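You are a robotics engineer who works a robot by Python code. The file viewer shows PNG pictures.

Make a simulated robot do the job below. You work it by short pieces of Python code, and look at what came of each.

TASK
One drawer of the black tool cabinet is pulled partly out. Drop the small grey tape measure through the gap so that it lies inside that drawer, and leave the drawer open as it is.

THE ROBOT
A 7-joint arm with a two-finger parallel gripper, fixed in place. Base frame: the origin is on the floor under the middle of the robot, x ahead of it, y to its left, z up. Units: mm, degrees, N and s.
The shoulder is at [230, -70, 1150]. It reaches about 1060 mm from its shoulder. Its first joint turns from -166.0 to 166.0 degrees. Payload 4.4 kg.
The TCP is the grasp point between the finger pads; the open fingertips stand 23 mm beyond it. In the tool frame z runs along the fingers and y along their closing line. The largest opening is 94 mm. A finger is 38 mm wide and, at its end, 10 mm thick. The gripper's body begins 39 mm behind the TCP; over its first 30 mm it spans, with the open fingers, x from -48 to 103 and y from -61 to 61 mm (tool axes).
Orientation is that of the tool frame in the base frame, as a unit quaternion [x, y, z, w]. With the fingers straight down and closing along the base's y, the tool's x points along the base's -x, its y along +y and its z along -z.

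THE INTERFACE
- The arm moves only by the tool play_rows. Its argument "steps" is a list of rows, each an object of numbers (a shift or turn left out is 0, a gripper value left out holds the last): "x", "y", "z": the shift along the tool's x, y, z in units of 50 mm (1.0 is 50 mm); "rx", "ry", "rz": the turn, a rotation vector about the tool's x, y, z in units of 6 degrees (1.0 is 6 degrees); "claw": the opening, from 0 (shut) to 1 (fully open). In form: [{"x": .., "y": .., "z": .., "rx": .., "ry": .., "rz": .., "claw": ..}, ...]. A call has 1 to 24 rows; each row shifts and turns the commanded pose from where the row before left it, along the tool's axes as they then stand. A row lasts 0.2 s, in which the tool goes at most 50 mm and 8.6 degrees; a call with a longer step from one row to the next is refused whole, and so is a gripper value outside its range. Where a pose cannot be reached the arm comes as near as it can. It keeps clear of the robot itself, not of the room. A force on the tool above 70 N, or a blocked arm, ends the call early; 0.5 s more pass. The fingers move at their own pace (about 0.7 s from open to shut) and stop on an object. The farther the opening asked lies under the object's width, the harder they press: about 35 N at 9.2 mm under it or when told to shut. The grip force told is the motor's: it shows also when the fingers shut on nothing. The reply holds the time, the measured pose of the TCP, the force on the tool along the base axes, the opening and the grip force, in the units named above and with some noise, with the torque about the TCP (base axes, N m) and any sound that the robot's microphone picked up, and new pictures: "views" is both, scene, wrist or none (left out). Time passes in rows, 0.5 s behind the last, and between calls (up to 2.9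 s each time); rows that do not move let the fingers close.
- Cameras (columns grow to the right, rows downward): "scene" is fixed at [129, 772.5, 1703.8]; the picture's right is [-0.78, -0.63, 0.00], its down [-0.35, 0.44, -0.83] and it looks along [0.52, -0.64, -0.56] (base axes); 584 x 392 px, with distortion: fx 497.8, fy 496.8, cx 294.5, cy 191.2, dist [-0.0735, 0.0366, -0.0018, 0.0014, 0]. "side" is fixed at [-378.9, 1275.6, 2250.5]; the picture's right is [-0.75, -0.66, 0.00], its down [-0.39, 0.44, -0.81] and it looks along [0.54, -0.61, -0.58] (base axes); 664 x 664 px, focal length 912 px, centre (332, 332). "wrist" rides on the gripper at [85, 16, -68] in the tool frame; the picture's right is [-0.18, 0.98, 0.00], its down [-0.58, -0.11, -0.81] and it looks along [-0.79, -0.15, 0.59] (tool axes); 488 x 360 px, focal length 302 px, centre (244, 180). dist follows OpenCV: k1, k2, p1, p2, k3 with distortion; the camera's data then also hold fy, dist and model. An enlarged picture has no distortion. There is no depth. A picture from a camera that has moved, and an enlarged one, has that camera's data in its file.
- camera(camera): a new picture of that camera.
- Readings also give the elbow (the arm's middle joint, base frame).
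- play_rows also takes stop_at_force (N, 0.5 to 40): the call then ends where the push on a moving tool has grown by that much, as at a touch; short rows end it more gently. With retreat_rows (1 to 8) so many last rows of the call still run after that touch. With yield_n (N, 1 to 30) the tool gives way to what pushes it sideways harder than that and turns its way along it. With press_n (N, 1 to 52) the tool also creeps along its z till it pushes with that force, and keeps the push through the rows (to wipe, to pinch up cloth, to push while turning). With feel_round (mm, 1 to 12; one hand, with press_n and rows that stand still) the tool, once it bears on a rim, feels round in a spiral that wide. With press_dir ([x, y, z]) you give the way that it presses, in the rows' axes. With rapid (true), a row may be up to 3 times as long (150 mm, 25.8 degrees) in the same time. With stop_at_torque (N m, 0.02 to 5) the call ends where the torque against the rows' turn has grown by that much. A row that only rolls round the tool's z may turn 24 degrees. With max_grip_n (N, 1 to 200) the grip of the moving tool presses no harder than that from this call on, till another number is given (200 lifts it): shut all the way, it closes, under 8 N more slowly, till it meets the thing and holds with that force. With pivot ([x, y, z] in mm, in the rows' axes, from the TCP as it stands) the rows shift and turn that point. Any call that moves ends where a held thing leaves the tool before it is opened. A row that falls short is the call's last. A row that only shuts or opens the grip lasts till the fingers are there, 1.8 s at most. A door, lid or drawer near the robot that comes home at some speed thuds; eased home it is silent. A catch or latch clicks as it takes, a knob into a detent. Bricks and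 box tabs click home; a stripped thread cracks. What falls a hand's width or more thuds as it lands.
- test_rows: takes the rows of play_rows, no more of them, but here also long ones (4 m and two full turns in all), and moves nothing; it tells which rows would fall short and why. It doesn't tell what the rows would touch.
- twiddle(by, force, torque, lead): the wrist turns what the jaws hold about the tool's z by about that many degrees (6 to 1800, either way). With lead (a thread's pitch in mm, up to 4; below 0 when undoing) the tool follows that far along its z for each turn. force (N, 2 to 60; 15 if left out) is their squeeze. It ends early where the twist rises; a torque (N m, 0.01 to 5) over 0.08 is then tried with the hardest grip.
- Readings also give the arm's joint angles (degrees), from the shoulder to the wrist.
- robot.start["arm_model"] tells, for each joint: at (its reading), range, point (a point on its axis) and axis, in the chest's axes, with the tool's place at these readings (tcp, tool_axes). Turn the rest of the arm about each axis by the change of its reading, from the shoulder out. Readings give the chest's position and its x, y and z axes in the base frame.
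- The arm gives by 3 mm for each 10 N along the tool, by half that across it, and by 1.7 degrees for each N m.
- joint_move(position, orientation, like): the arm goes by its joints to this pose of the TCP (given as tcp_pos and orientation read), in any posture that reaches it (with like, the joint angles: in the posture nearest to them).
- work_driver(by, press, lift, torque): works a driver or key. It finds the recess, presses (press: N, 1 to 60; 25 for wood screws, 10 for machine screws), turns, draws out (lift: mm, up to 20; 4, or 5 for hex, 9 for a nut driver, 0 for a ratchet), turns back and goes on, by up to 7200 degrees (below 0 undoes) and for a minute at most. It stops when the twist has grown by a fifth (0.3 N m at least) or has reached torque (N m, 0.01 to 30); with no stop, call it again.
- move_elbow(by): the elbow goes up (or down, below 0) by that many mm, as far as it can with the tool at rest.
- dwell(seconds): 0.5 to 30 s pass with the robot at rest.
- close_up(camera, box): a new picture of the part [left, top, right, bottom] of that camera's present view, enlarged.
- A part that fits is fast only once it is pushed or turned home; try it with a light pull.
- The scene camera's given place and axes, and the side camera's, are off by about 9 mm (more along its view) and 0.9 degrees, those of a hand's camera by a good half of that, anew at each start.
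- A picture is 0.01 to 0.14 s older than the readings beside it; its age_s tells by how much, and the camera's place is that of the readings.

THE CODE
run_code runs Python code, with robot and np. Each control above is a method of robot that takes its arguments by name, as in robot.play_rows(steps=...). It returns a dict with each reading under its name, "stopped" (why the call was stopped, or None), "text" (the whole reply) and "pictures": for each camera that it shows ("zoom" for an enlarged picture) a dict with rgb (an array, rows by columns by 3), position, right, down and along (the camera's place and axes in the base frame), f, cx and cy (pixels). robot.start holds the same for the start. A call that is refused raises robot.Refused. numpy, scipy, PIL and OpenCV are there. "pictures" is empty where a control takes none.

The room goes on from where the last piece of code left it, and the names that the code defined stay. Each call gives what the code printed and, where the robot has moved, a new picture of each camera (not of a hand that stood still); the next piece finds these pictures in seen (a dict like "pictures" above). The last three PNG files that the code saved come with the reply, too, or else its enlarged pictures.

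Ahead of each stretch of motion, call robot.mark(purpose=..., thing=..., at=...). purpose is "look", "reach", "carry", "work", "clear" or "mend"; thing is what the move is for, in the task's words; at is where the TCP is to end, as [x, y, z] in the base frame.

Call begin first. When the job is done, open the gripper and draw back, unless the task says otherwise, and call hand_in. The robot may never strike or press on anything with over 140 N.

Request:
begin()

```text
The code runs in /workdir/runs/start0.
t: 0.0
tcp_pos: [608.2, -184.5, 1197.2]
orientation: [0.0, 1.0, 0.0, -0.001]
ft_force: [0.1, 0.0, -0.5]
moment: [0.0, 0.02, 0.0]
width: 94.0
finger_force: 0.0
joint angles: [15.6, 1.6, -1.2, 129.4, 0.0, 49.1, -16.9]
elbow: [280.8, -85.4, 1616.8]
chest position: [233.0, -0.7, 1148.5]
chest axes: [[1.0, 0.0004, -0.0011], [-0.0004, 1.0, 0.0004], [0.0011, -0.0004, 1.0]]
at 0 s; pictures: scene, wrist, side
```

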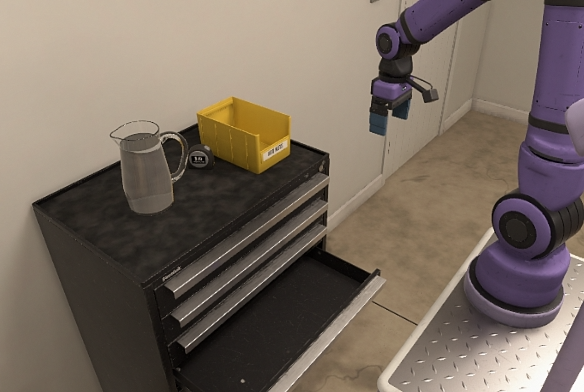

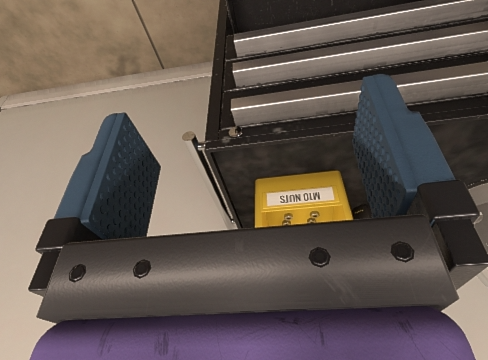

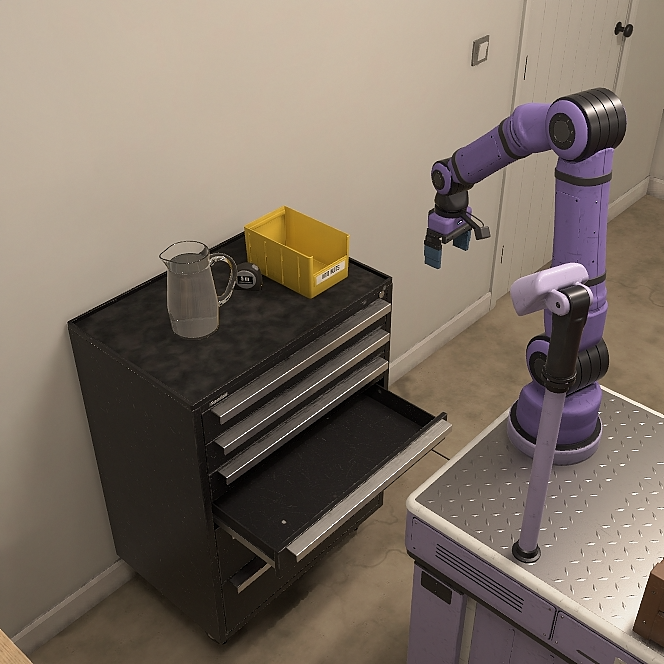

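```python
from PIL import Image
print(robot.start.keys())
print(robot.start['arm_model'])
for k,p in robot.start['pictures'].items():
    print(k,{a:b for a,b in p.items() if a!='rgb'})
z1=robot.close_up(camera='scene',box=[160,120,250,190])
z2=robot.close_up(camera='side',box=[200,230,300,330])
for i,z in enumerate((z1,z2)):
    p=z['pictures']['zoom']; print({a:b for a,b in p.items() if a!='rgb'},p['rgb'].shape)
    Image.fromarray(p['rgb']).save(f'z{i}.png')
```

```text
dict_keys(['stopped', 'text', 't', 'tcp_pos', 'orientation', 'ft_force', 'moment', 'width', 'finger_force', 'joint angles', 'elbow', 'chest position', 'chest axes', 'pictures', 'arm_model'])
{'at': [15.63, 1.56, -1.24, 129.38, 0.04, 49.06, -16.92], 'range': [[-164.0, 164.0], [-84.0, 118.0], [-147.0, 147.0], [2.0, 147.0], [-164.0, 164.0], [-115.0, 115.0], [-172.0, 172.0]], 'point': [[-1.1, -69.6, -159.4], [-1.3, -69.6, 0.6], [2.3, -70.5, 140.4], [50.5, -85.0, 465.7], [172.5, -122.0, 410.7], [376.0, -183.8, 226.7], [376.0, -183.8, 156.7]], 'axis': [[0.0011, -0.0004, -1.0], [0.2695, 0.963, -0.0001], [0.0252, -0.007, 0.9997], [0.2902, 0.957, -0.0006], [0.7234, -0.2198, -0.6545], [0.2906, 0.9568, -0.0001], [0.001, -0.0004, -1.0]], 'slides': [False, False, False, False, False, False, False], 'tcp': [376.1, -183.9, 49.7], 'tool_axes': [[-1.0, -0.0004, -0.001], [-0.0004, 1.0, -0.0004], [0.001, -0.0004, -1.0]]}
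scene {'position': array([ 129. ,  772.5, 1703.8]), 'right': array([-0.7769, -0.6296,  0.    ]), 'down': array([-0.3528,  0.4352, -0.8283]), 'along': array([ 0.5216, -0.6435, -0.5602]), 'f': 497.8, 'cx': 294.5, 'cy': 191.2, 'fy': 496.8, 'dist': array([-0.0735,  0.0366, -0.0018,  0.0014,  0.    ]), 'model': 'radial', 'age_s': 0.044}
wrist {'position': array([ 522.4, -169.9, 1266.5]), 'right': array([ 1.838e-01,  9.830e-01, -5.000e-04]), 'down': array([ 0.5829, -0.1085,  0.8053]), 'along': array([ 0.7915, -0.1483, -0.5929]), 'f': 302.0, 'cx': 244.0, 'cy': 180.0, 'age_s': 0.013}
side {'position': array([-378.9, 1275.6, 2250.5]), 'right': array([-0.7481, -0.6636,  0.    ]), 'down': array([-0.386 ,  0.4352, -0.8134]), 'along': array([ 0.5398, -0.6085, -0.5817]), 'f': 912.2, 'cx': 332.0, 'cy': 332.0, 'age_s': 0.028}
{'position': array([ 129. ,  772.5, 1703.8]), 'right': array([-0.7769, -0.6296,  0.    ]), 'down': array([-0.3528,  0.4352, -0.8283]), 'along': array([ 0.5216, -0.6435, -0.5602]), 'f': 2759.0, 'cx': 790.8, 'cy': 397.6, 'age_s': 0.044} (391, 584, 3)
{'position': array([-378.9, 1275.6, 2250.5]), 'right': array([-0.7481, -0.6636,  0.    ]), 'down': array([-0.386 ,  0.4352, -0.8134]), 'along': array([ 0.5398, -0.6085, -0.5817]), 'f': 6056.8, 'cx': 876.5, 'cy': 677.3, 'age_s': 0.028} (664, 664, 3)
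at 0 s; pictures: z0.png, z1.png
```

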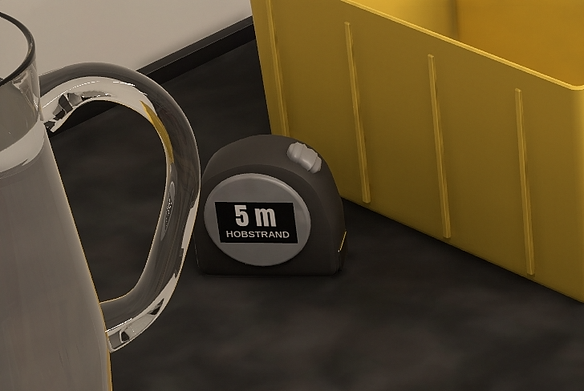

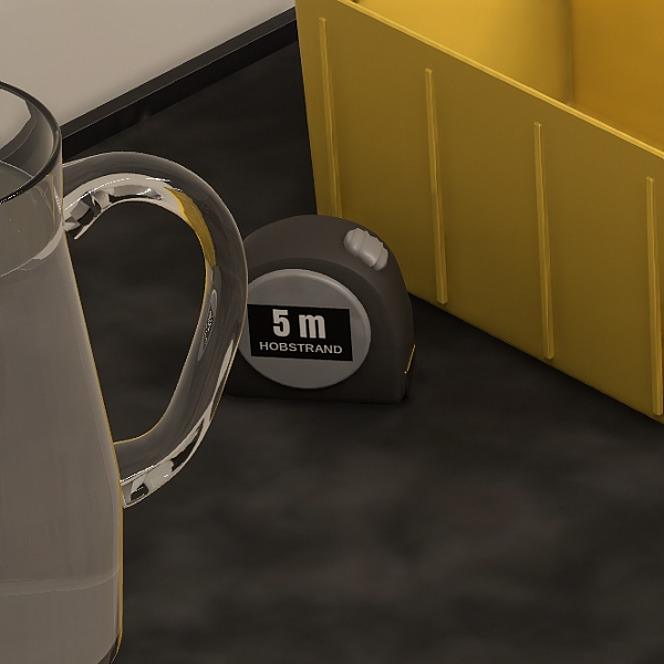

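```python
Z={}
def cu(name,cam,box,scale=1,gamma=1.0):
    p=robot.close_up(camera=cam,box=box)['pictures']['zoom']; Z[name]=p
    im=p['rgb']
    if gamma!=1: im=(255*(im/255.)**gamma).astype(np.uint8)
    im=Image.fromarray(im)
    if scale!=1: im=im.resize((im.width*scale,im.height*scale),Image.LANCZOS)
    im.save(name+'.png'); print(name,p['rgb'].shape,p['f'],p['cx'],p['cy'])
    return p
Z['z0']=z1['pictures']['zoom'];Z['z1']=z2['pictures']['zoom']
cu('a','scene',[90,70,350,244],gamma=.7)
cu('b','side',[150,180,410,440],gamma=.7)
cu('c','wrist',[180,90,400,252],gamma=.7)
```

```text
a (391, 584, 3) 1100.9 460.3 272.3
b (664, 664, 3) 2329.5 464.8 388.2
c (360, 488, 3) 669.9 142.0 200.0
at 0 s; pictures: a.png, b.png, c.png
```

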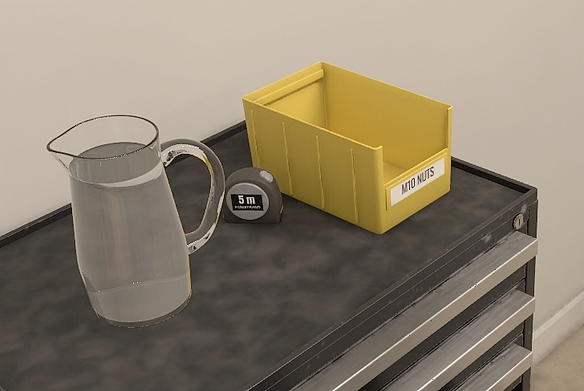

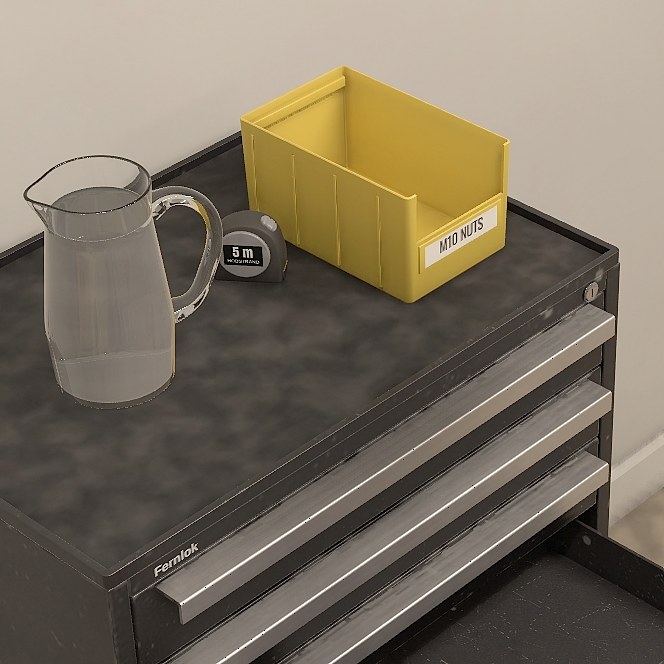

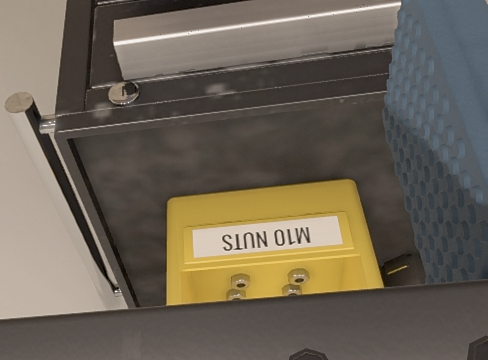

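```python
import cv2
def ray(p,uv):
    u,v=uv
    if 'dist' in p:
        K=np.array([[p['f'],0,p['cx']],[0,p['fy'],p['cy']],[0,0,1]])
        x,y=cv2.undistortPoints(np.array([[[u,v]]],float),K,np.array(p['dist']))[0,0]
    else: x,y=(u-p['cx'])/p['f'],(v-p['cy'])/p['f']
    d=np.array(p['along'])+x*np.array(p['right'])+y*np.array(p['down'])
    return np.array(p['position']),d/np.linalg.norm(d)
def tri(*obs):
    A=np.zeros((3,3));b=np.zeros(3);R=[ray(p,uv) for p,uv in obs]
    for o,d in R:
        M=np.eye(3)-np.outer(d,d);A+=M;b+=M@o
    X=np.linalg.solve(A,b)
    return X.round(1),[round(float(np.linalg.norm(np.cross(X-o,d))),1) for o,d in R]
def onz(p,uv,z):
    o,d=ray(p,uv);return (o+d*(z-o[2])/d[2]).round(1)
def proj(p,X):
    v=np.array(X)-p['position'];z=v@p['along']
    return np.array([p['cx']+p['f']*(v@p['right'])/z,p['cy']+p['f']*(v@p['down'])/z]).round(1)
a,b,c=Z['a'],Z['b'],Z['c']
pts={'lock':((519,221),(591,292),(123,93)),
'labTL':((390,187),(425,247),(338,216+0)),
}
pts={'lock':((519,221),(591,292),(123,93)),
'labBL':((390.5,206),(425,268),(337,216)),
'labTL':((390,187),(425,247),(342,244)),
'labTR':((444.5,159),(497,205),(194,257)),
'labBR':((443.5,176),(496.5,226),(192,229)),
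'corner':((537,188),(619,249),(55,124)),
'hook':((281.5,210),(285.5,266),(398,269)),
}
for k,(u,v,w) in pts.items():
    print(k,tri((a,u),(b,v),(c,w)),tri((a,u),(c,w)),tri((b,v),(c,w)))
```

```text
lock (array([ 822.7, -239.4,  967.2]), [23.7, 25.1, 9.4]) (array([ 847.1, -243.1,  939. ]), [7.3, 7.3]) (array([ 787.1, -229.6, 1000.4]), [6.6, 6.6])
labBL (array([ 927.1, -109.5, 1010.2]), [23.9, 26.9, 11.9]) (array([ 950.2, -103.9,  988. ]), [6.1, 6.1]) (array([ 899.9, -113.7, 1028.7]), [12.1, 12.1])
labTL (array([ 927.8, -110.6, 1034.2]), [23.2, 26.5, 13.3]) (array([ 950.4, -104.8, 1013.7]), [7.4, 7.4]) (array([ 900.8, -114.7, 1050.4]), [13.1, 13.1])
labTR (array([ 924.8, -211.7, 1034.5]), [23.4, 29.0, 13.2]) (array([ 951.1, -211.3, 1010.3]), [5.8, 5.8]) (array([ 890.8, -207.8, 1057.3]), [14.7, 14.7])
labBR (array([ 925.4, -211.5, 1010.1]), [24.5, 29.1, 12.5]) (array([ 953.1, -211.7,  984. ]), [5.8, 5.8]) (array([ 890.2, -207.3, 1035.3]), [13.5, 13.5])
corner (array([ 823.6, -282.8,  993.5]), [25.2, 27.4, 15.2]) (array([ 850.4, -290.4,  962.7]), [11.5, 11.5]) (array([ 778.6, -263.8, 1032.3]), [11.2, 11.2])
hook (array([1059.5,  -47.4,  984.1]), [24.8, 28.6, 13.1]) (array([1085.4,  -39.5,  961.4]), [5.8, 5.8]) (array([1033.5,  -55. ,  999.6]), [14.3, 14.3])
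at 0 s; pictures: none, as the robot has not moved
```

```python
cu('g1','scene',[350,70,450,140],scale=2,gamma=.7)
cu('g2','side',[400,175,510,285],gamma=.7)
cu('w0','wrist',[0,0,488,360],scale=2,gamma=.7)
```

```text
g1 (391, 584, 3) 2742.3 -292.9 674.1
g2 (664, 664, 3) 5506.1 -410.5 947.7
w0 (360, 488, 3) 302.0 244.0 180.0
at 0 s; pictures: g1.png, g2.png, w0.png
```

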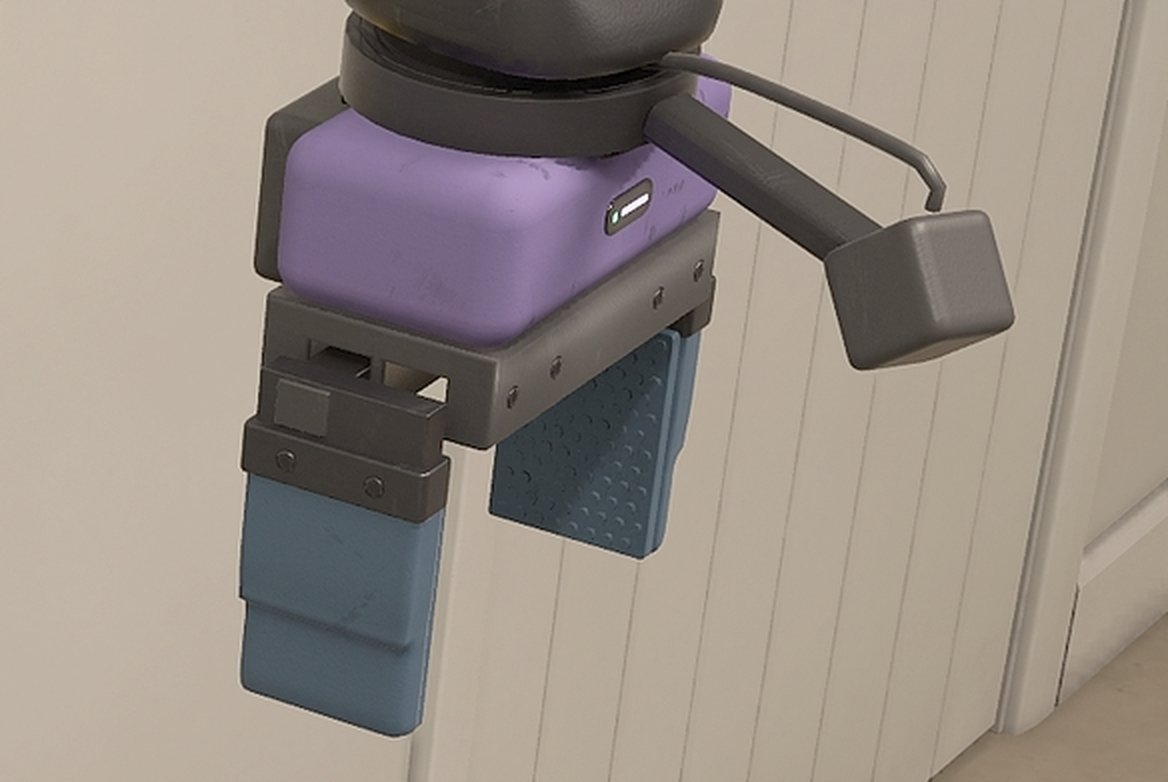

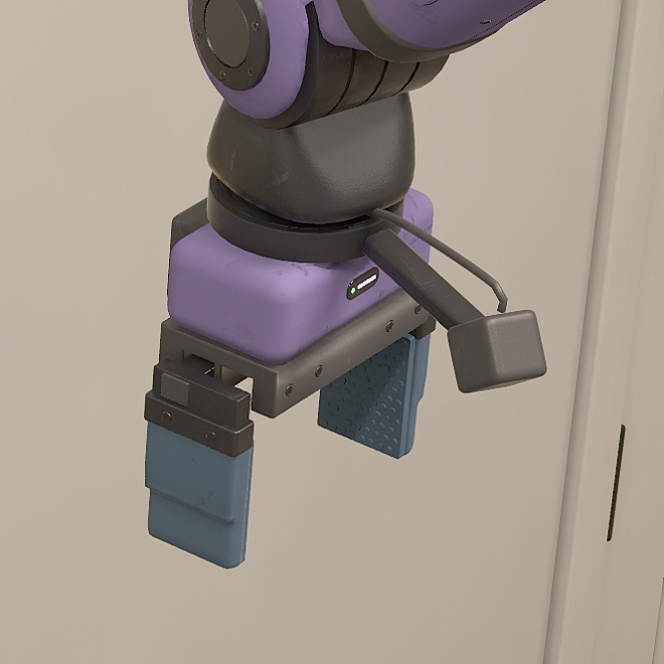

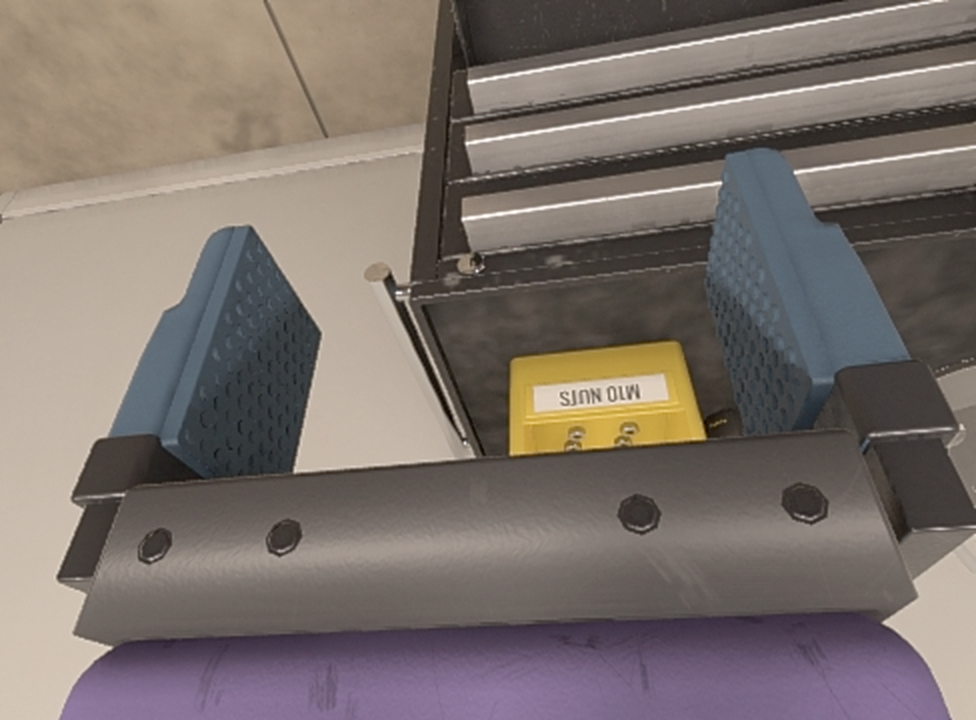

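```python
cu('d1','scene',[110,180,426,392],scale=2,gamma=.6)
cu('d2','side',[180,340,480,640],scale=2,gamma=.6)
cu('d3','side',[40,220,480,660],scale=2,gamma=.6)
```

```text
d1 (391, 584, 3) 897.1 341.8 20.1
d2 (664, 664, 3) 2018.9 336.4 -17.7
d3 (664, 664, 3) 1376.5 440.7 169.0
at 0 s; pictures: d1.png, d2.png, d3.png
```

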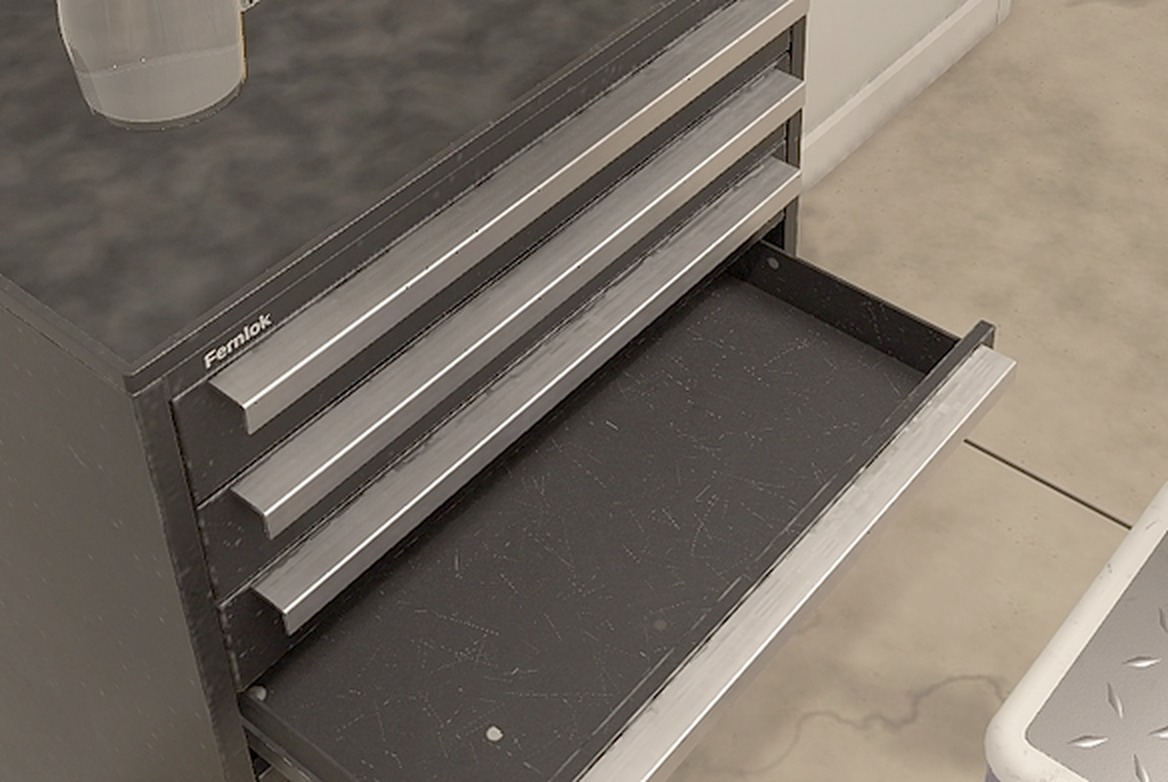

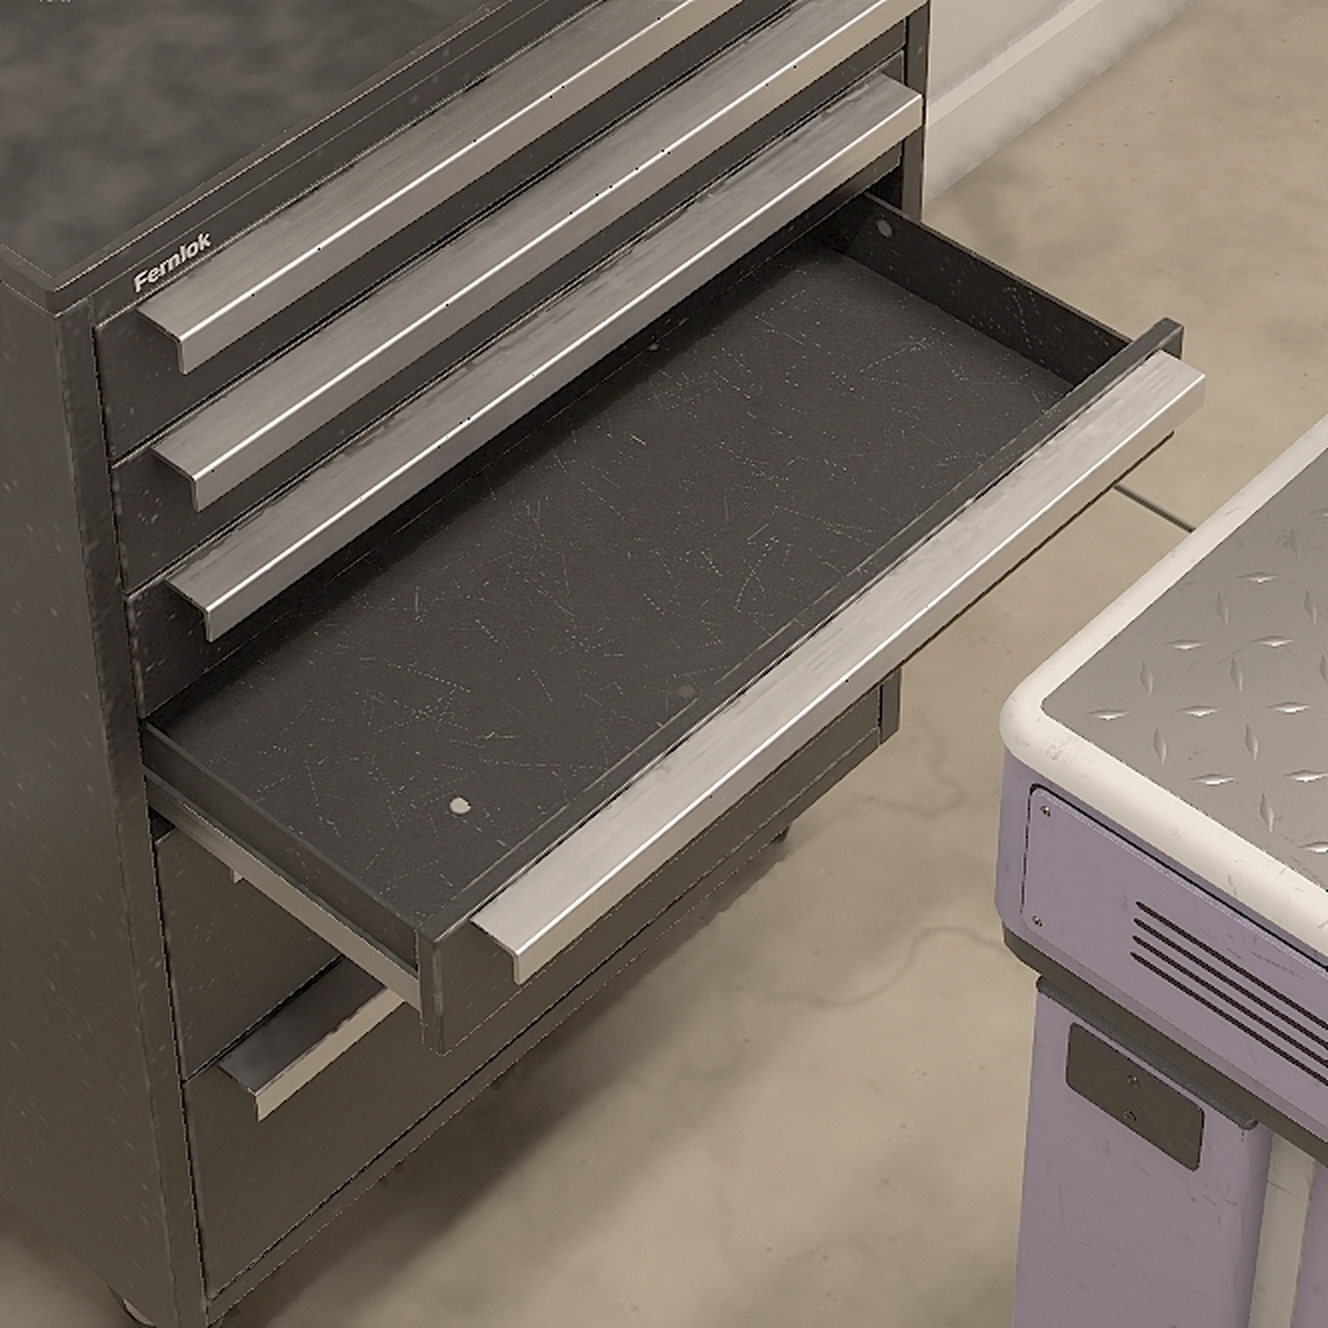

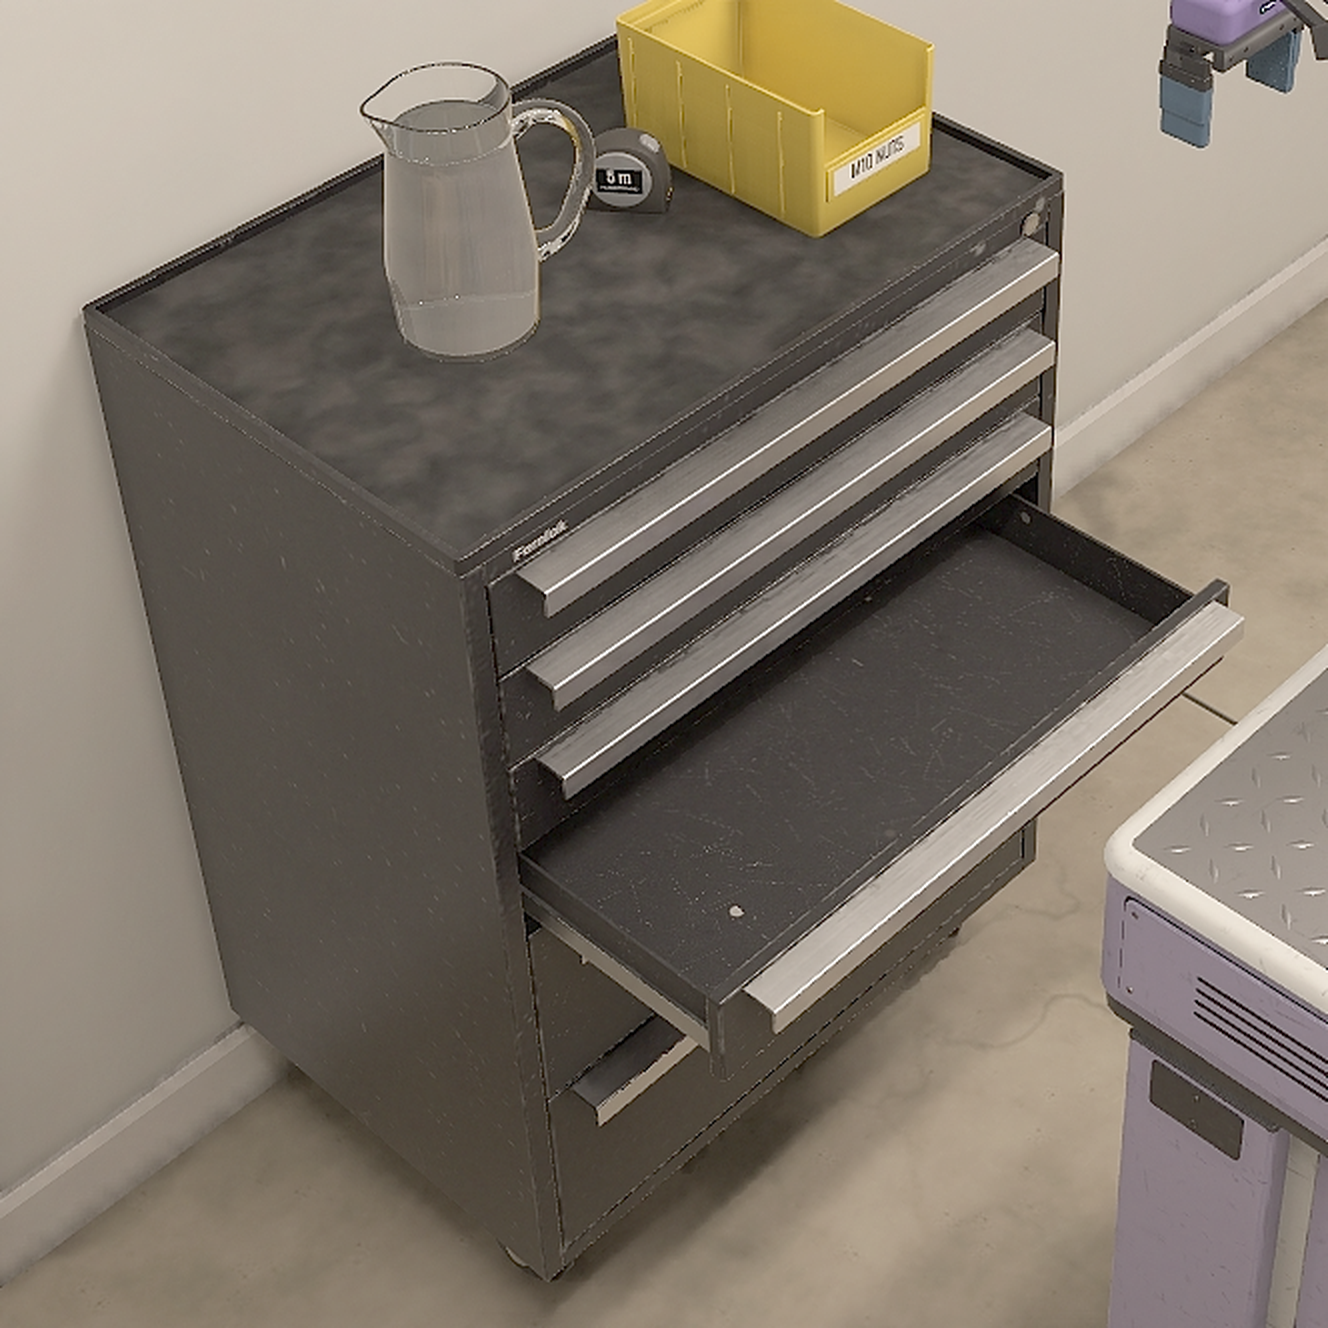

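```python
from scipy.spatial.transform import Rotation as Rot
from scipy.optimize import least_squares
st=robot.start
T0=(np.array(st['tcp_pos']),Rot.from_quat(st['orientation']).as_matrix())
CAM={'a':'scene','z0':'scene','g1':'scene','d1':'scene','b':'side','z1':'side','g2':'side','d2':'side','d3':'side','c':'wrist','w0':'wrist'}
POSE={'c':T0,'w0':T0}
SC={'g1':2,'w0':2,'d1':2,'d2':2,'d3':2}
def corr(name,P):
    p=Z[name];i=['scene','side','wrist'].index(CAM[name]);t=P[6*i:6*i+3];r=P[6*i+3:6*i+6]
    if CAM[name]=='wrist':
        Rm=POSE[name][1];t=Rm@t;r=Rm@r
    R=Rot.from_rotvec(np.radians(r)).as_matrix()
    s=SC.get(name,1)
    return dict(position=p['position']+t,right=R@p['right'],down=R@p['down'],along=R@p['along'],f=p['f']*s,cx=p['cx']*s,cy=p['cy']*s)
def pr(p,X):
    v=np.array(X)-p['position'];z=v@p['along']
    return np.array([p['cx']+p['f']*(v@p['right'])/z,p['cy']+p['f']*(v@p['down'])/z])
free={k:{'a':u,'b':v,'c':w} for k,(u,v,w) in pts.items() if k not in('corner',)}
free.update({
'h1L':{'d1':(245,407),'d2':(180,340),'d3':(546,595)},
'h2L':{'d1':(266,514),'d2':(193,476)},
'h3L':{'d1':(285,612),'d2':(207,609)},
'h1R':{'a':(537,238),'b':(614,316),'c':(114,44),'d3':(1057,252)},
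'h2R':{'d1':(803,82),'b':(611,391),'w0':(466,144)},
'h3R':{'d1':(800,171),'d2':(920,97),'w0':(468,83)},
'h4R':{'d1':(1015,362),'d2':(1205,375)},
'h4L':{'d2':(519,954)},
'spot':{'d1':(494,733),'d2':(459,805)},
'spot2':{'d1':(773,263),'d2':(884,227)},
'spot3':{'d1':(660,625),'d2':(685,691)},
'cFL':{'d1':(128,377),'d2':(52,291),'d3':(457,562)},
'cFR':{'a':(537,188),'b':(619,249),'c':(54,131)},
'cBL':{'d3':(84,307)},
'binBL':{'a':(243,97),'b':(240,118)},
'binBR':{'a':(322,62),'b':(344,66)},
'binFL':{'a':(379,148),'b':(411,197)},
'binFR':{'a':(451,106),'b':(508,140)},
'dfR':{'d1':(984,320),'d2':(1168,318)},
})
known=[((19,-47,23),{'g1':(642,558),'g2':(400,459),'w0':(248,227)},T0),
((-19,-47,23),{'g1':(490,513),'g2':(318,424),'w0':(321,333)},T0),
((19,47,23),{'g1':(421,724),'g2':(244,560),'w0':(727,155)},T0),
((-19,47,23),{'w0':(707,283)},T0),
]
screws=[({'g1':(513,396),'g2':(289,390),'w0':(805,503)}),({'g1':(556,367),'g2':(319,371),'w0':(640,513)}),({'g1':(657,297),'g2':(389,326),'w0':(283,537)}),({'g1':(698,270),'g2':(418,309),'w0':(154,545)})]
def sig(n): 
    return SC.get(n,1)*(1.0 if CAM[n]!='wrist' else max(1.0,Z[n]['f']/302*0.7))
def solve():
    names=list(free)
    x0=[np.zeros(18),[26,45,25,-48]]
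    for k in names:
        o=free[k];P0=np.zeros(18)
        n=list(o)[0]
        x0.append(onz(corr(n,P0),o[n],850))
    x0=np.concatenate(x0)
    def res(x,verbose=False):
        P=x[:18];s=x[18:22];X={k:x[22+3*i:25+3*i] for i,k in enumerate(names)}
        C={n:corr(n,P) for n in CAM}
        r=[P[0:3]/7,P[3:6]/.6,P[6:9]/7,P[9:12]/.6,P[12:15]/3.5,P[15:18]/.35]
        def add(k,Xw,o,w=1):
            for n,uv in o.items():
                e=(pr(C[n],Xw)-uv)/sig(n)*w;r.append(e)
                if verbose and np.abs(e).max()>2: print(k,n,e.round(1))
        for k in names: add(k,X[k],free[k])
        for t,o,T in known: add(t,T[0]+T[1]@np.array(t),o,.4)
        for y,o in zip((s[1],s[2],-s[2],-s[1]),screws): add('screw',T0[0]+T0[1]@np.array([s[0],y,s[3]]),o,.7)
        for e in 'LR':
            r.append((X['h1'+e]-X['h2'+e])[:2]/1);r.append((X['h3'+e]-X['h2'+e])[:2]/1)
        for i in '1234': r.append([(X['h'+i+'L']-X['h'+i+'R'])[2]/.5])
        r.append(((X['h4L']-X['h4R'])-(X['h3L']-X['h3R']))[:2])
        u=X['h3L']-X['h3R'];u/=np.linalg.norm(u)
        r.append([(X['h4R']-X['h3R'])@u,(X['cBL']-X['cFL'])@u/2,X['cFL'][2]-X['cFR'][2],X['cFL'][2]-X['cBL'][2]])
        r.append([X['binBL'][2]-X[k][2] for k in('binBR','binFL','binFR')])
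        r.append([X['labTL'][2]-X['labTR'][2],X['labBL'][2]-X['labBR'][2]])
        return np.concatenate(r)
    S=least_squares(res,x0,loss='soft_l1',f_scale=2)
    res(S.x,True)
    cov=np.linalg.inv(S.jac.T@S.jac);sd=np.sqrt(np.diag(cov))
    print(S.cost,S.x[:22].round(2))
    for i,k in enumerate(names): print(k,S.x[22+3*i:25+3*i].round(1),sd[22+3*i:25+3*i].round(1))
    return S.x[:18],{k:S.x[22+3*i:25+3*i] for i,k in enumerate(names)}
P,X=solve()
```

```text
21.73457451276762 [ 5.600e+00 -2.810e+00 -3.760e+00  2.700e-01  2.100e-01 -7.100e-01
 -6.200e-01 -1.500e+00 -2.000e-02  6.600e-01  5.800e-01  9.100e-01
  6.610e+00  1.700e+00 -4.340e+00  1.100e-01 -1.300e-01 -2.700e-01
  2.584e+01  3.887e+01  2.138e+01 -4.750e+01]
lock [ 835.3 -240.3  940.2] [2.4 2.2 2.5]
labBL [ 933.6 -101.4  992.3] [2.3 1.8 2.1]
labTL [ 933.4 -101.9 1017.3] [2.2 1.8 2. ]
labTR [ 932.  -205.9 1016.9] [2.4 2.1 2.1]
labBR [ 933.1 -206.2  991.8] [2.4 2.1 2.2]
hook [1064.4  -37.4  967.9] [3.  2.2 2.7]
h1L [802.6 341.6 924.2] [3.6 2.2 2.3]
h2L [802.9 341.3 831. ] [3.7 2.2 2.7]
h3L [803. 341. 736.] [3.7 2.2 3.1]
h1R [ 805.6 -240.7  924.3] [2.2 2.1 2.3]
h2R [ 805.4 -240.5  831. ] [2.3 2.2 2.7]
h3R [ 805.3 -240.5  736. ] [2.4 2.3 3.1]
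h4R [ 583.9 -241.4  643.9] [2.5 2.6 3.5]
h4L [581.5 339.9 643.9] [3.8 2.3 3.5]
spot [722.7 244.  568.1] [ 7.6  6.7 11.8]
spot2 [ 833.9 -246.8  611.8] [18.8 24.4 26.4]
spot3 [685.6 101.2 572.5] [ 8.4  9.2 13.9]
cFL [837.4 389.7 965.5] [4.1 2.6 2.9]
cFR [ 840.1 -288.5  965.5] [2.7 2.6 2.7]
cBL [1292.5  390.7  965.7] [6.9 3.9 3. ]
binBL [1165.7  -79.7 1080.1] [8.3 7.1 5.8]
binBR [1164.7 -225.8 1080.1] [8.3 8.  5.8]
binFL [ 935.   -86.  1080.1] [6.8 7.1 5.8]
binFR [ 938.2 -228.  1080.1] [6.8 7.9 5.8]
dfR [ 627.7 -263.3  648.5] [ 8.3 13.5 14. ]
at 0 s; pictures: none, as the robot has not moved
```

```python
C={n:corr(n,P) for n in CAM}
def vert(p,uv,xy):
    o,d=ray(p,uv);t=((np.array(xy)-o[:2])@d[:2])/(d[:2]@d[:2]);return (o+t*d).round(1)
print('bin foot',vert(C['a'],(381,234),(935,-86)),vert(C['b'],(410,303),(935,-86)))
for z in (950,955):
    print(z)
    print('tape base',onz(C['z0'],(198,273),z),onz(C['z0'],(338,276),z),onz(C['z1'],(402,404),z),onz(C['z1'],(230,398),z))
    print('jug base',[onz(C['a'],uv,z) for uv in((96,312),(135,327),(175,316),(191,295))])
    print('jug base',[onz(C['b'],uv,z) for uv in((62,390),(108,408),(155,397),(174,372))])
print('jug spout',tri((C['a'],(47,147)),(C['b'],(24,195))))
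print('drawer front', onz(C['d2'],(418,925),650),onz(C['d2'],(437,940),650),onz(C['d2'],(1168,318),650),onz(C['d2'],(1183,327),650))
print('drawer bottom front',vert(C['d2'],(442,1052),onz(C['d2'],(437,940),650)[:2]))
def ony(p,uv,y):
    o,d=ray(p,uv);return (o+d*(y-o[1])/d[1]).round(1)
for y in(-245,-250): print('floor/wall',ony(C['d2'],(1000,345),y),ony(C['d2'],(1000,270),y))
cu('t1','scene',[175,132,225,178],scale=2,gamma=.6)
cu('t2','side',[225,250,275,300],gamma=.6)
cu('t3','wrist',[330,190,390,235],gamma=.6)
```

```text
bin foot [936.6 -84.5 958.6] [937.3 -83.8 958.3]
950
tape base [1123.4   10.8  950. ] [1064.7  -31.8  950. ] [1064.3  -31.8  950. ] [1116.2   10.1  950. ]
jug base [array([1091. ,  232.4,  950. ]), array([1032.9,  222.7,  950. ]), array([1013.9,  181.3,  950. ]), array([1031.6,  142.9,  950. ])]
jug base [array([1087. ,  232.9,  950. ]), array([1033.6,  222.1,  950. ]), array([1014.3,  181.3,  950. ]), array([1031. ,  142.7,  950. ])]
955
tape base [1116.8   15.9  955. ] [1058.5  -26.4  955. ] [1058.8  -26.8  955. ] [1110.5   14.9  955. ]
jug base [array([1084.6,  236. ,  955. ]), array([1027. ,  226.3,  955. ]), array([1008.1,  185.3,  955. ]), array([1025.7,  147.1,  955. ])]
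jug base [array([1081.4,  236.9,  955. ]), array([1028.2,  226.2,  955. ]), array([1008.9,  185.5,  955. ]), array([1025.5,  147. ,  955. ])]
jug spout (array([1092.2,  243.2, 1166.8]), [0.2, 0.2])
drawer front [628.2 364.5 650. ] [614.3 364.8 650. ] [ 626.8 -261.8  650. ] [ 615.4 -261.4  650. ]
drawer bottom front [614.6 365.1 562.7]
floor/wall [ 736.8 -245.   573.1] [ 740.4 -245.   632.3]
floor/wall [ 740.5 -250.   567.6] [ 744.1 -250.   626.9]
t1 (391, 584, 3) 4205.2 1093.4 503.4
t2 (664, 664, 3) 12113.5 1421.0 1089.0
t3 (360, 488, 3) 2415.9 -684.0 -80.0
at 0 s; pictures: t1.png, t2.png, t3.png
```

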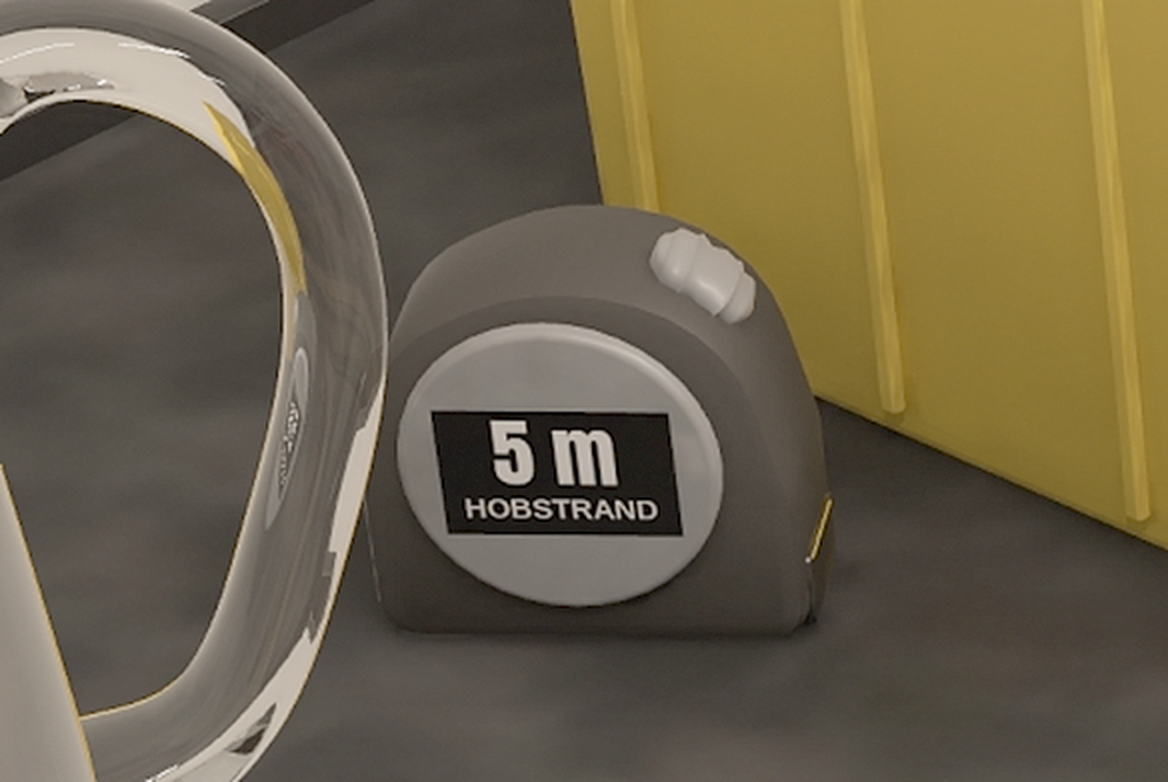

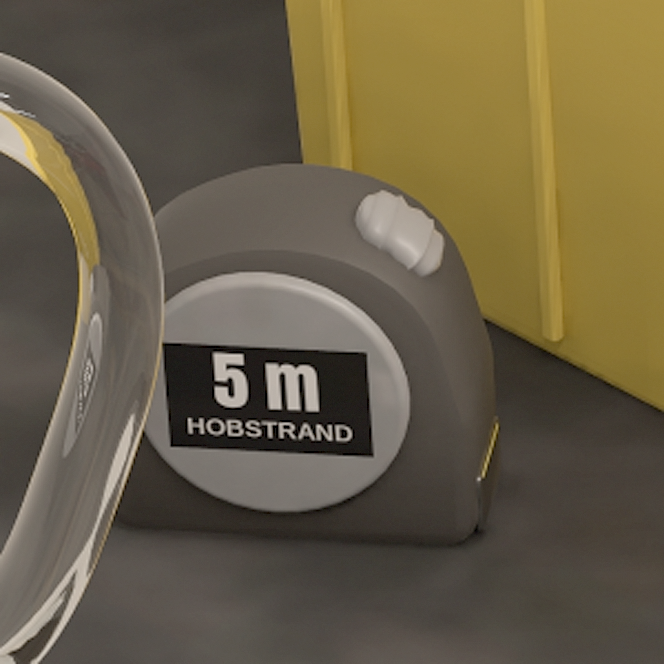

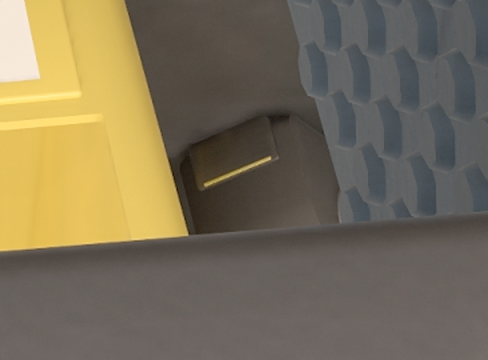

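```python
CAM.update(t1='scene',t2='side',t3='wrist');POSE['t3']=T0;SC['t1']=2
C={n:corr(n,P) for n in CAM}
hA=tri((C['t1'],(811,559)),(C['t2'],(482,478)),(C['t3'],(271,158)));hB=tri((C['t1'],(830,499)),(C['t2'],(497,424)),(C['t3'],(204,185)))
print('hook',hA,hB)
for n,l in (('t1',[(432,411),(668,414),(448,533),(683,536)]),('t2',[(166,343),(366,353),(171,446),(373,457)])):
    q=[onz(C[n],uv,z) for uv,z in zip(l,(1002,1002,980,980))];print(n,q,[np.degrees(np.arctan2(*(q[i]-q[i+1])[[1,0]])).round(1) for i in(0,2)])
# camera housing
w=st['pictures']['wrist'];Rc=T0[1].T@np.array([w['right'],w['down'],w['along']]).T;pc=T0[1].T@(w['position']-T0[0]);print(pc)
obs=[((1,1,1),(917,216),(484,316)),((-1,1,1),(988,208),(535,309)),((-1,-1,1),(1018,330),(548,376)),((1,-1,1),(945,342),(497,386)),((1,-1,0),(853,375),(459,395)),((1,1,0),(821,254),(446,328))]
def corner(x,s): return pc+Rc@np.array([s[0]*x[0]+x[4],s[1]*x[1]+x[5],-(x[2]+s[2]*x[3])])
def f(x): return np.concatenate([np.r_[(pr(C['g1'],T0[0]+T0[1]@corner(x,s))-u)/2,pr(C['g2'],T0[0]+T0[1]@corner(x,s))-v] for s,u,v in obs]+[x[4:6]/3])
S=least_squares(f,[14,14,0,25,0,0]);print(S.x.round(1),S.cost)
camc=np.array([corner(S.x,(i,j,k)) for i in(1,-1) for j in(1,-1) for k in(0,1)]);print(camc.round(0))
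Rdown=np.diag([-1.,1,-1])
def Rz(d): return Rot.from_euler('z',d,degrees=True).as_matrix()
def Rx(d): return Rot.from_euler('x',d,degrees=True).as_matrix()
def Ry(d): return Rot.from_euler('y',d,degrees=True).as_matrix()
def rows_from(T,poses):
    p,R=T;out=[]
    for q in poses:
        d=R.T@(np.array(q[0])-p)/50;r=np.degrees(Rot.from_matrix(R.T@q[1]).as_rotvec())/6
        row=dict(x=float(d[0]),y=float(d[1]),z=float(d[2]),rx=float(r[0]),ry=float(r[1]),rz=float(r[2]))
        if len(q)>2 and q[2] is not None: row['claw']=float(q[2])
        out.append(row);p,R=np.array(q[0],float),q[1]
    return out
Rg=Rz(36)@Rdown
print(robot.test_rows(steps=rows_from(T0,[((1060,-10,1090),Rg),((1095,-15,1060),Rg),((1095,-15,1005),Rg),((1105,-15,1005),Rg),((1080,-5,1060),Rg),((700,20,1060),Rdown),((700,60,630),Rx(45)@Rdown)]))['text'])
```

```text
hook (array([1059.6,  -30.5,  968. ]), [0.4, 0.5, 0.6]) (array([1070.4,  -45.3,  968.4]), [0.1, 0.4, 0.3])
t1 [array([1099. ,   12.9, 1002. ]), array([1067.9,  -10.3, 1002. ]), array([1097.3,   14.4,  980. ]), array([1066.2,   -9. ,  980. ])] [np.float64(36.7), np.float64(37.0)]
t2 [array([1098.2,   12.5, 1002. ]), array([1067.7,  -10.7, 1002. ]), array([1097. ,   14.1,  980. ]), array([1065.9,   -9.2,  980. ])] [np.float64(37.3), np.float64(36.8)]
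[ 85.93842826  14.6        -69.12826157]
[10.6 11.8  6.5 22.4  2.9  4. ] 336.69822364133324
[[ 79.  27. -86.]
 [ 97.  30. -99.]
 [ 93.  30. -67.]
 [111.  33. -80.]
 [ 83.   6. -86.]
 [101.  10. -99.]
 [ 97.   9. -67.]
 [115.  12. -80.]]
every row is in reach
at 0 s; pictures: scene, wrist, side
```

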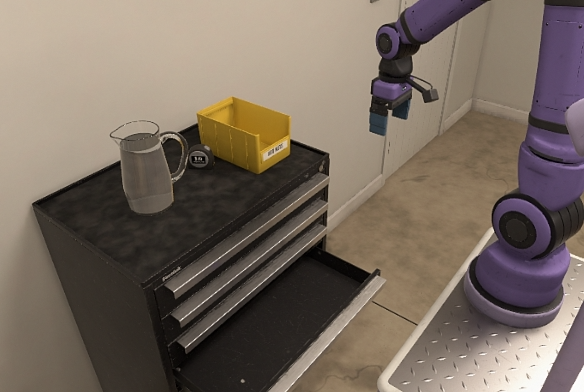

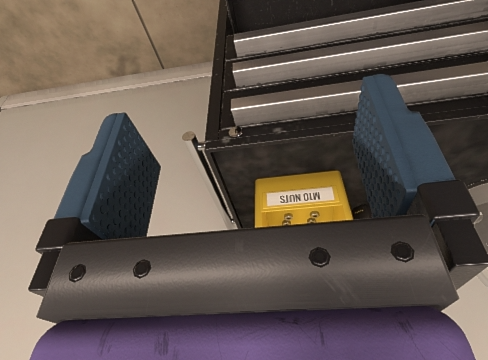

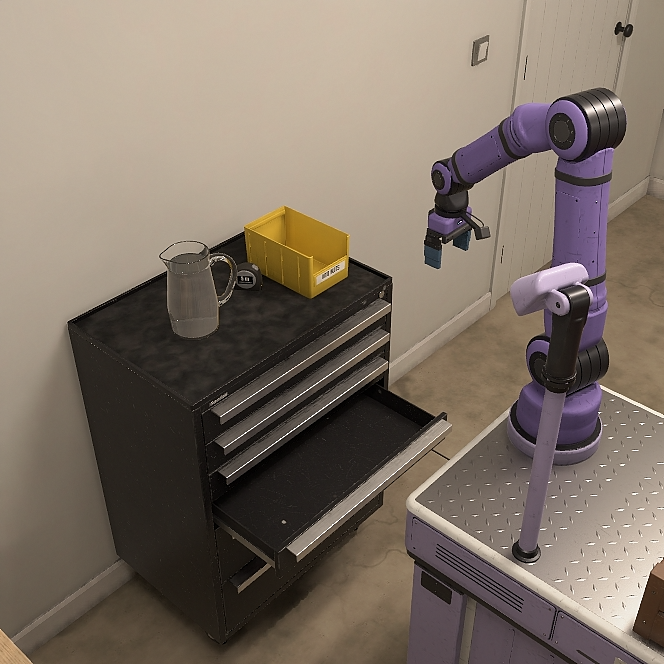

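```python
def corner(x,s): return x[3:6]+Rot.from_rotvec(x[6:9]).as_matrix()@Rc@np.array([s[0]*x[0],s[1]*x[1],-(2*s[2]-1)*x[2]])
c0=np.array([85,16,-68])-Rc[:,2]*15
def f(x): return np.concatenate([np.r_[(pr(C['g1'],T0[0]+T0[1]@corner(x,s))-u)/2,pr(C['g2'],T0[0]+T0[1]@corner(x,s))-v] for s,u,v in obs]+[(x[3:6]-c0)/2])
for ob in ([(1,1,1),(-1,1,1),(-1,-1,1),(1,-1,1),(1,-1,0),(1,1,0)],):
    obs=[(s,o[1],o[2]) for s,o in zip(ob,obs)]
    S=least_squares(f,np.r_[12,12,12,c0,0,0,0]);print(S.x.round(2),S.cost)
camc=np.array([corner(S.x,(i,j,k)) for i in(1,-1) for j in(1,-1) for k in(0,1)]);print(camc.round(0))
camx=S.x.copy()
g=np.linspace(-1,1,7)
campts=np.array([corner(camx,(i,j,(k+1)/2)) for i in g for j in g for k in g])
def boxpts(lo,hi,n=7): return np.array(np.meshgrid(*[np.linspace(l,h,n) for l,h in zip(lo,hi)])).reshape(3,-1).T
def hand(wd):
    return dict(cam=campts,body=boxpts((-28,-48,-95),(28,48,-39)),back=boxpts((-48,-30,-95),(-28,30,-52)),
      fing=np.vstack([boxpts((-20,wd/2,-39),(20,wd/2+14,23)),boxpts((-20,-wd/2-14,-39),(20,-wd/2,23))]),wrist=boxpts((-45,-45,-220),(45,45,-95)))
def dbox(Q,lo,hi): return np.linalg.norm(np.maximum(0,np.maximum(np.array(lo)-Q,Q-np.array(hi))),axis=1).min()
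OBS=dict(bin=((930,-232,950),(1170,-82,1082)),jug=((995,122,950),(1128,252,1170)),handle=((980,72,990),(1045,140,1160)),cab=((837,-290,0),(1295,392,966)),pulls=((802,-242,712),(840,342,926)),
  dfront=((613,-263,560),(629,366,651)),dpull=((581,-242,620),(615,342,645)),floor=((628,-250,500),(840,352,571)))
def clear(poses):
    out={}
    for q in poses:
        for n,H in hand(q[2]*94).items():
            Q=H@q[1].T+q[0]
            for o,(lo,hi) in OBS.items():
                d=dbox(Q,lo,hi)
                if d<out.get(o,(1e9,))[0]: out[o]=(round(float(d),1),n,np.round(q[0]).tolist())
    return {k:v for k,v in out.items() if v[0]<100}
for yaw in (37,33,30):
    for z in (1005,1012): print(yaw,z,clear([(np.array([1095,-15,z]),Rz(yaw)@Rdown,.72)]))
```

```text
[ 1.098e+01  1.194e+01  1.113e+01  9.733e+01  1.916e+01 -8.208e+01
 -1.400e-01 -4.000e-02  1.100e-01] 16.584402811168125
[[  79.   24.  -87.]
 [  97.   28. -100.]
 [  92.   31.  -68.]
 [ 109.   35.  -81.]
 [  85.    4.  -84.]
 [ 103.    7.  -96.]
 [  98.   10.  -64.]
 [ 116.   14.  -77.]]
37 1005 {'bin': (8.5, 'cam', [1095, -15, 1005]), 'jug': (74.0, 'wrist', [1095, -15, 1005]), 'handle': (51.7, 'body', [1095, -15, 1005]), 'cab': (16.0, 'fing', [1095, -15, 1005])}
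37 1012 {'bin': (11.1, 'cam', [1095, -15, 1012]), 'jug': (74.0, 'wrist', [1095, -15, 1012]), 'handle': (51.7, 'body', [1095, -15, 1012]), 'cab': (23.0, 'fing', [1095, -15, 1012])}
33 1005 {'bin': (11.5, 'body', [1095, -15, 1005]), 'jug': (74.8, 'wrist', [1095, -15, 1005]), 'handle': (52.3, 'body', [1095, -15, 1005]), 'cab': (16.0, 'fing', [1095, -15, 1005])}
33 1012 {'bin': (11.5, 'body', [1095, -15, 1012]), 'jug': (74.8, 'wrist', [1095, -15, 1012]), 'handle': (52.3, 'body', [1095, -15, 1012]), 'cab': (23.0, 'fing', [1095, -15, 1012])}
30 1005 {'bin': (11.4, 'body', [1095, -15, 1005]), 'jug': (75.5, 'wrist', [1095, -15, 1005]), 'handle': (52.3, 'body', [1095, -15, 1005]), 'cab': (16.0, 'fing', [1095, -15, 1005])}
30 1012 {'bin': (11.4, 'body', [1095, -15, 1012]), 'jug': (75.5, 'wrist', [1095, -15, 1012]), 'handle': (52.3, 'body', [1095, -15, 1012]), 'cab': (23.0, 'fing', [1095, -15, 1012])}
at 0 s; pictures: none, as the robot has not moved
```

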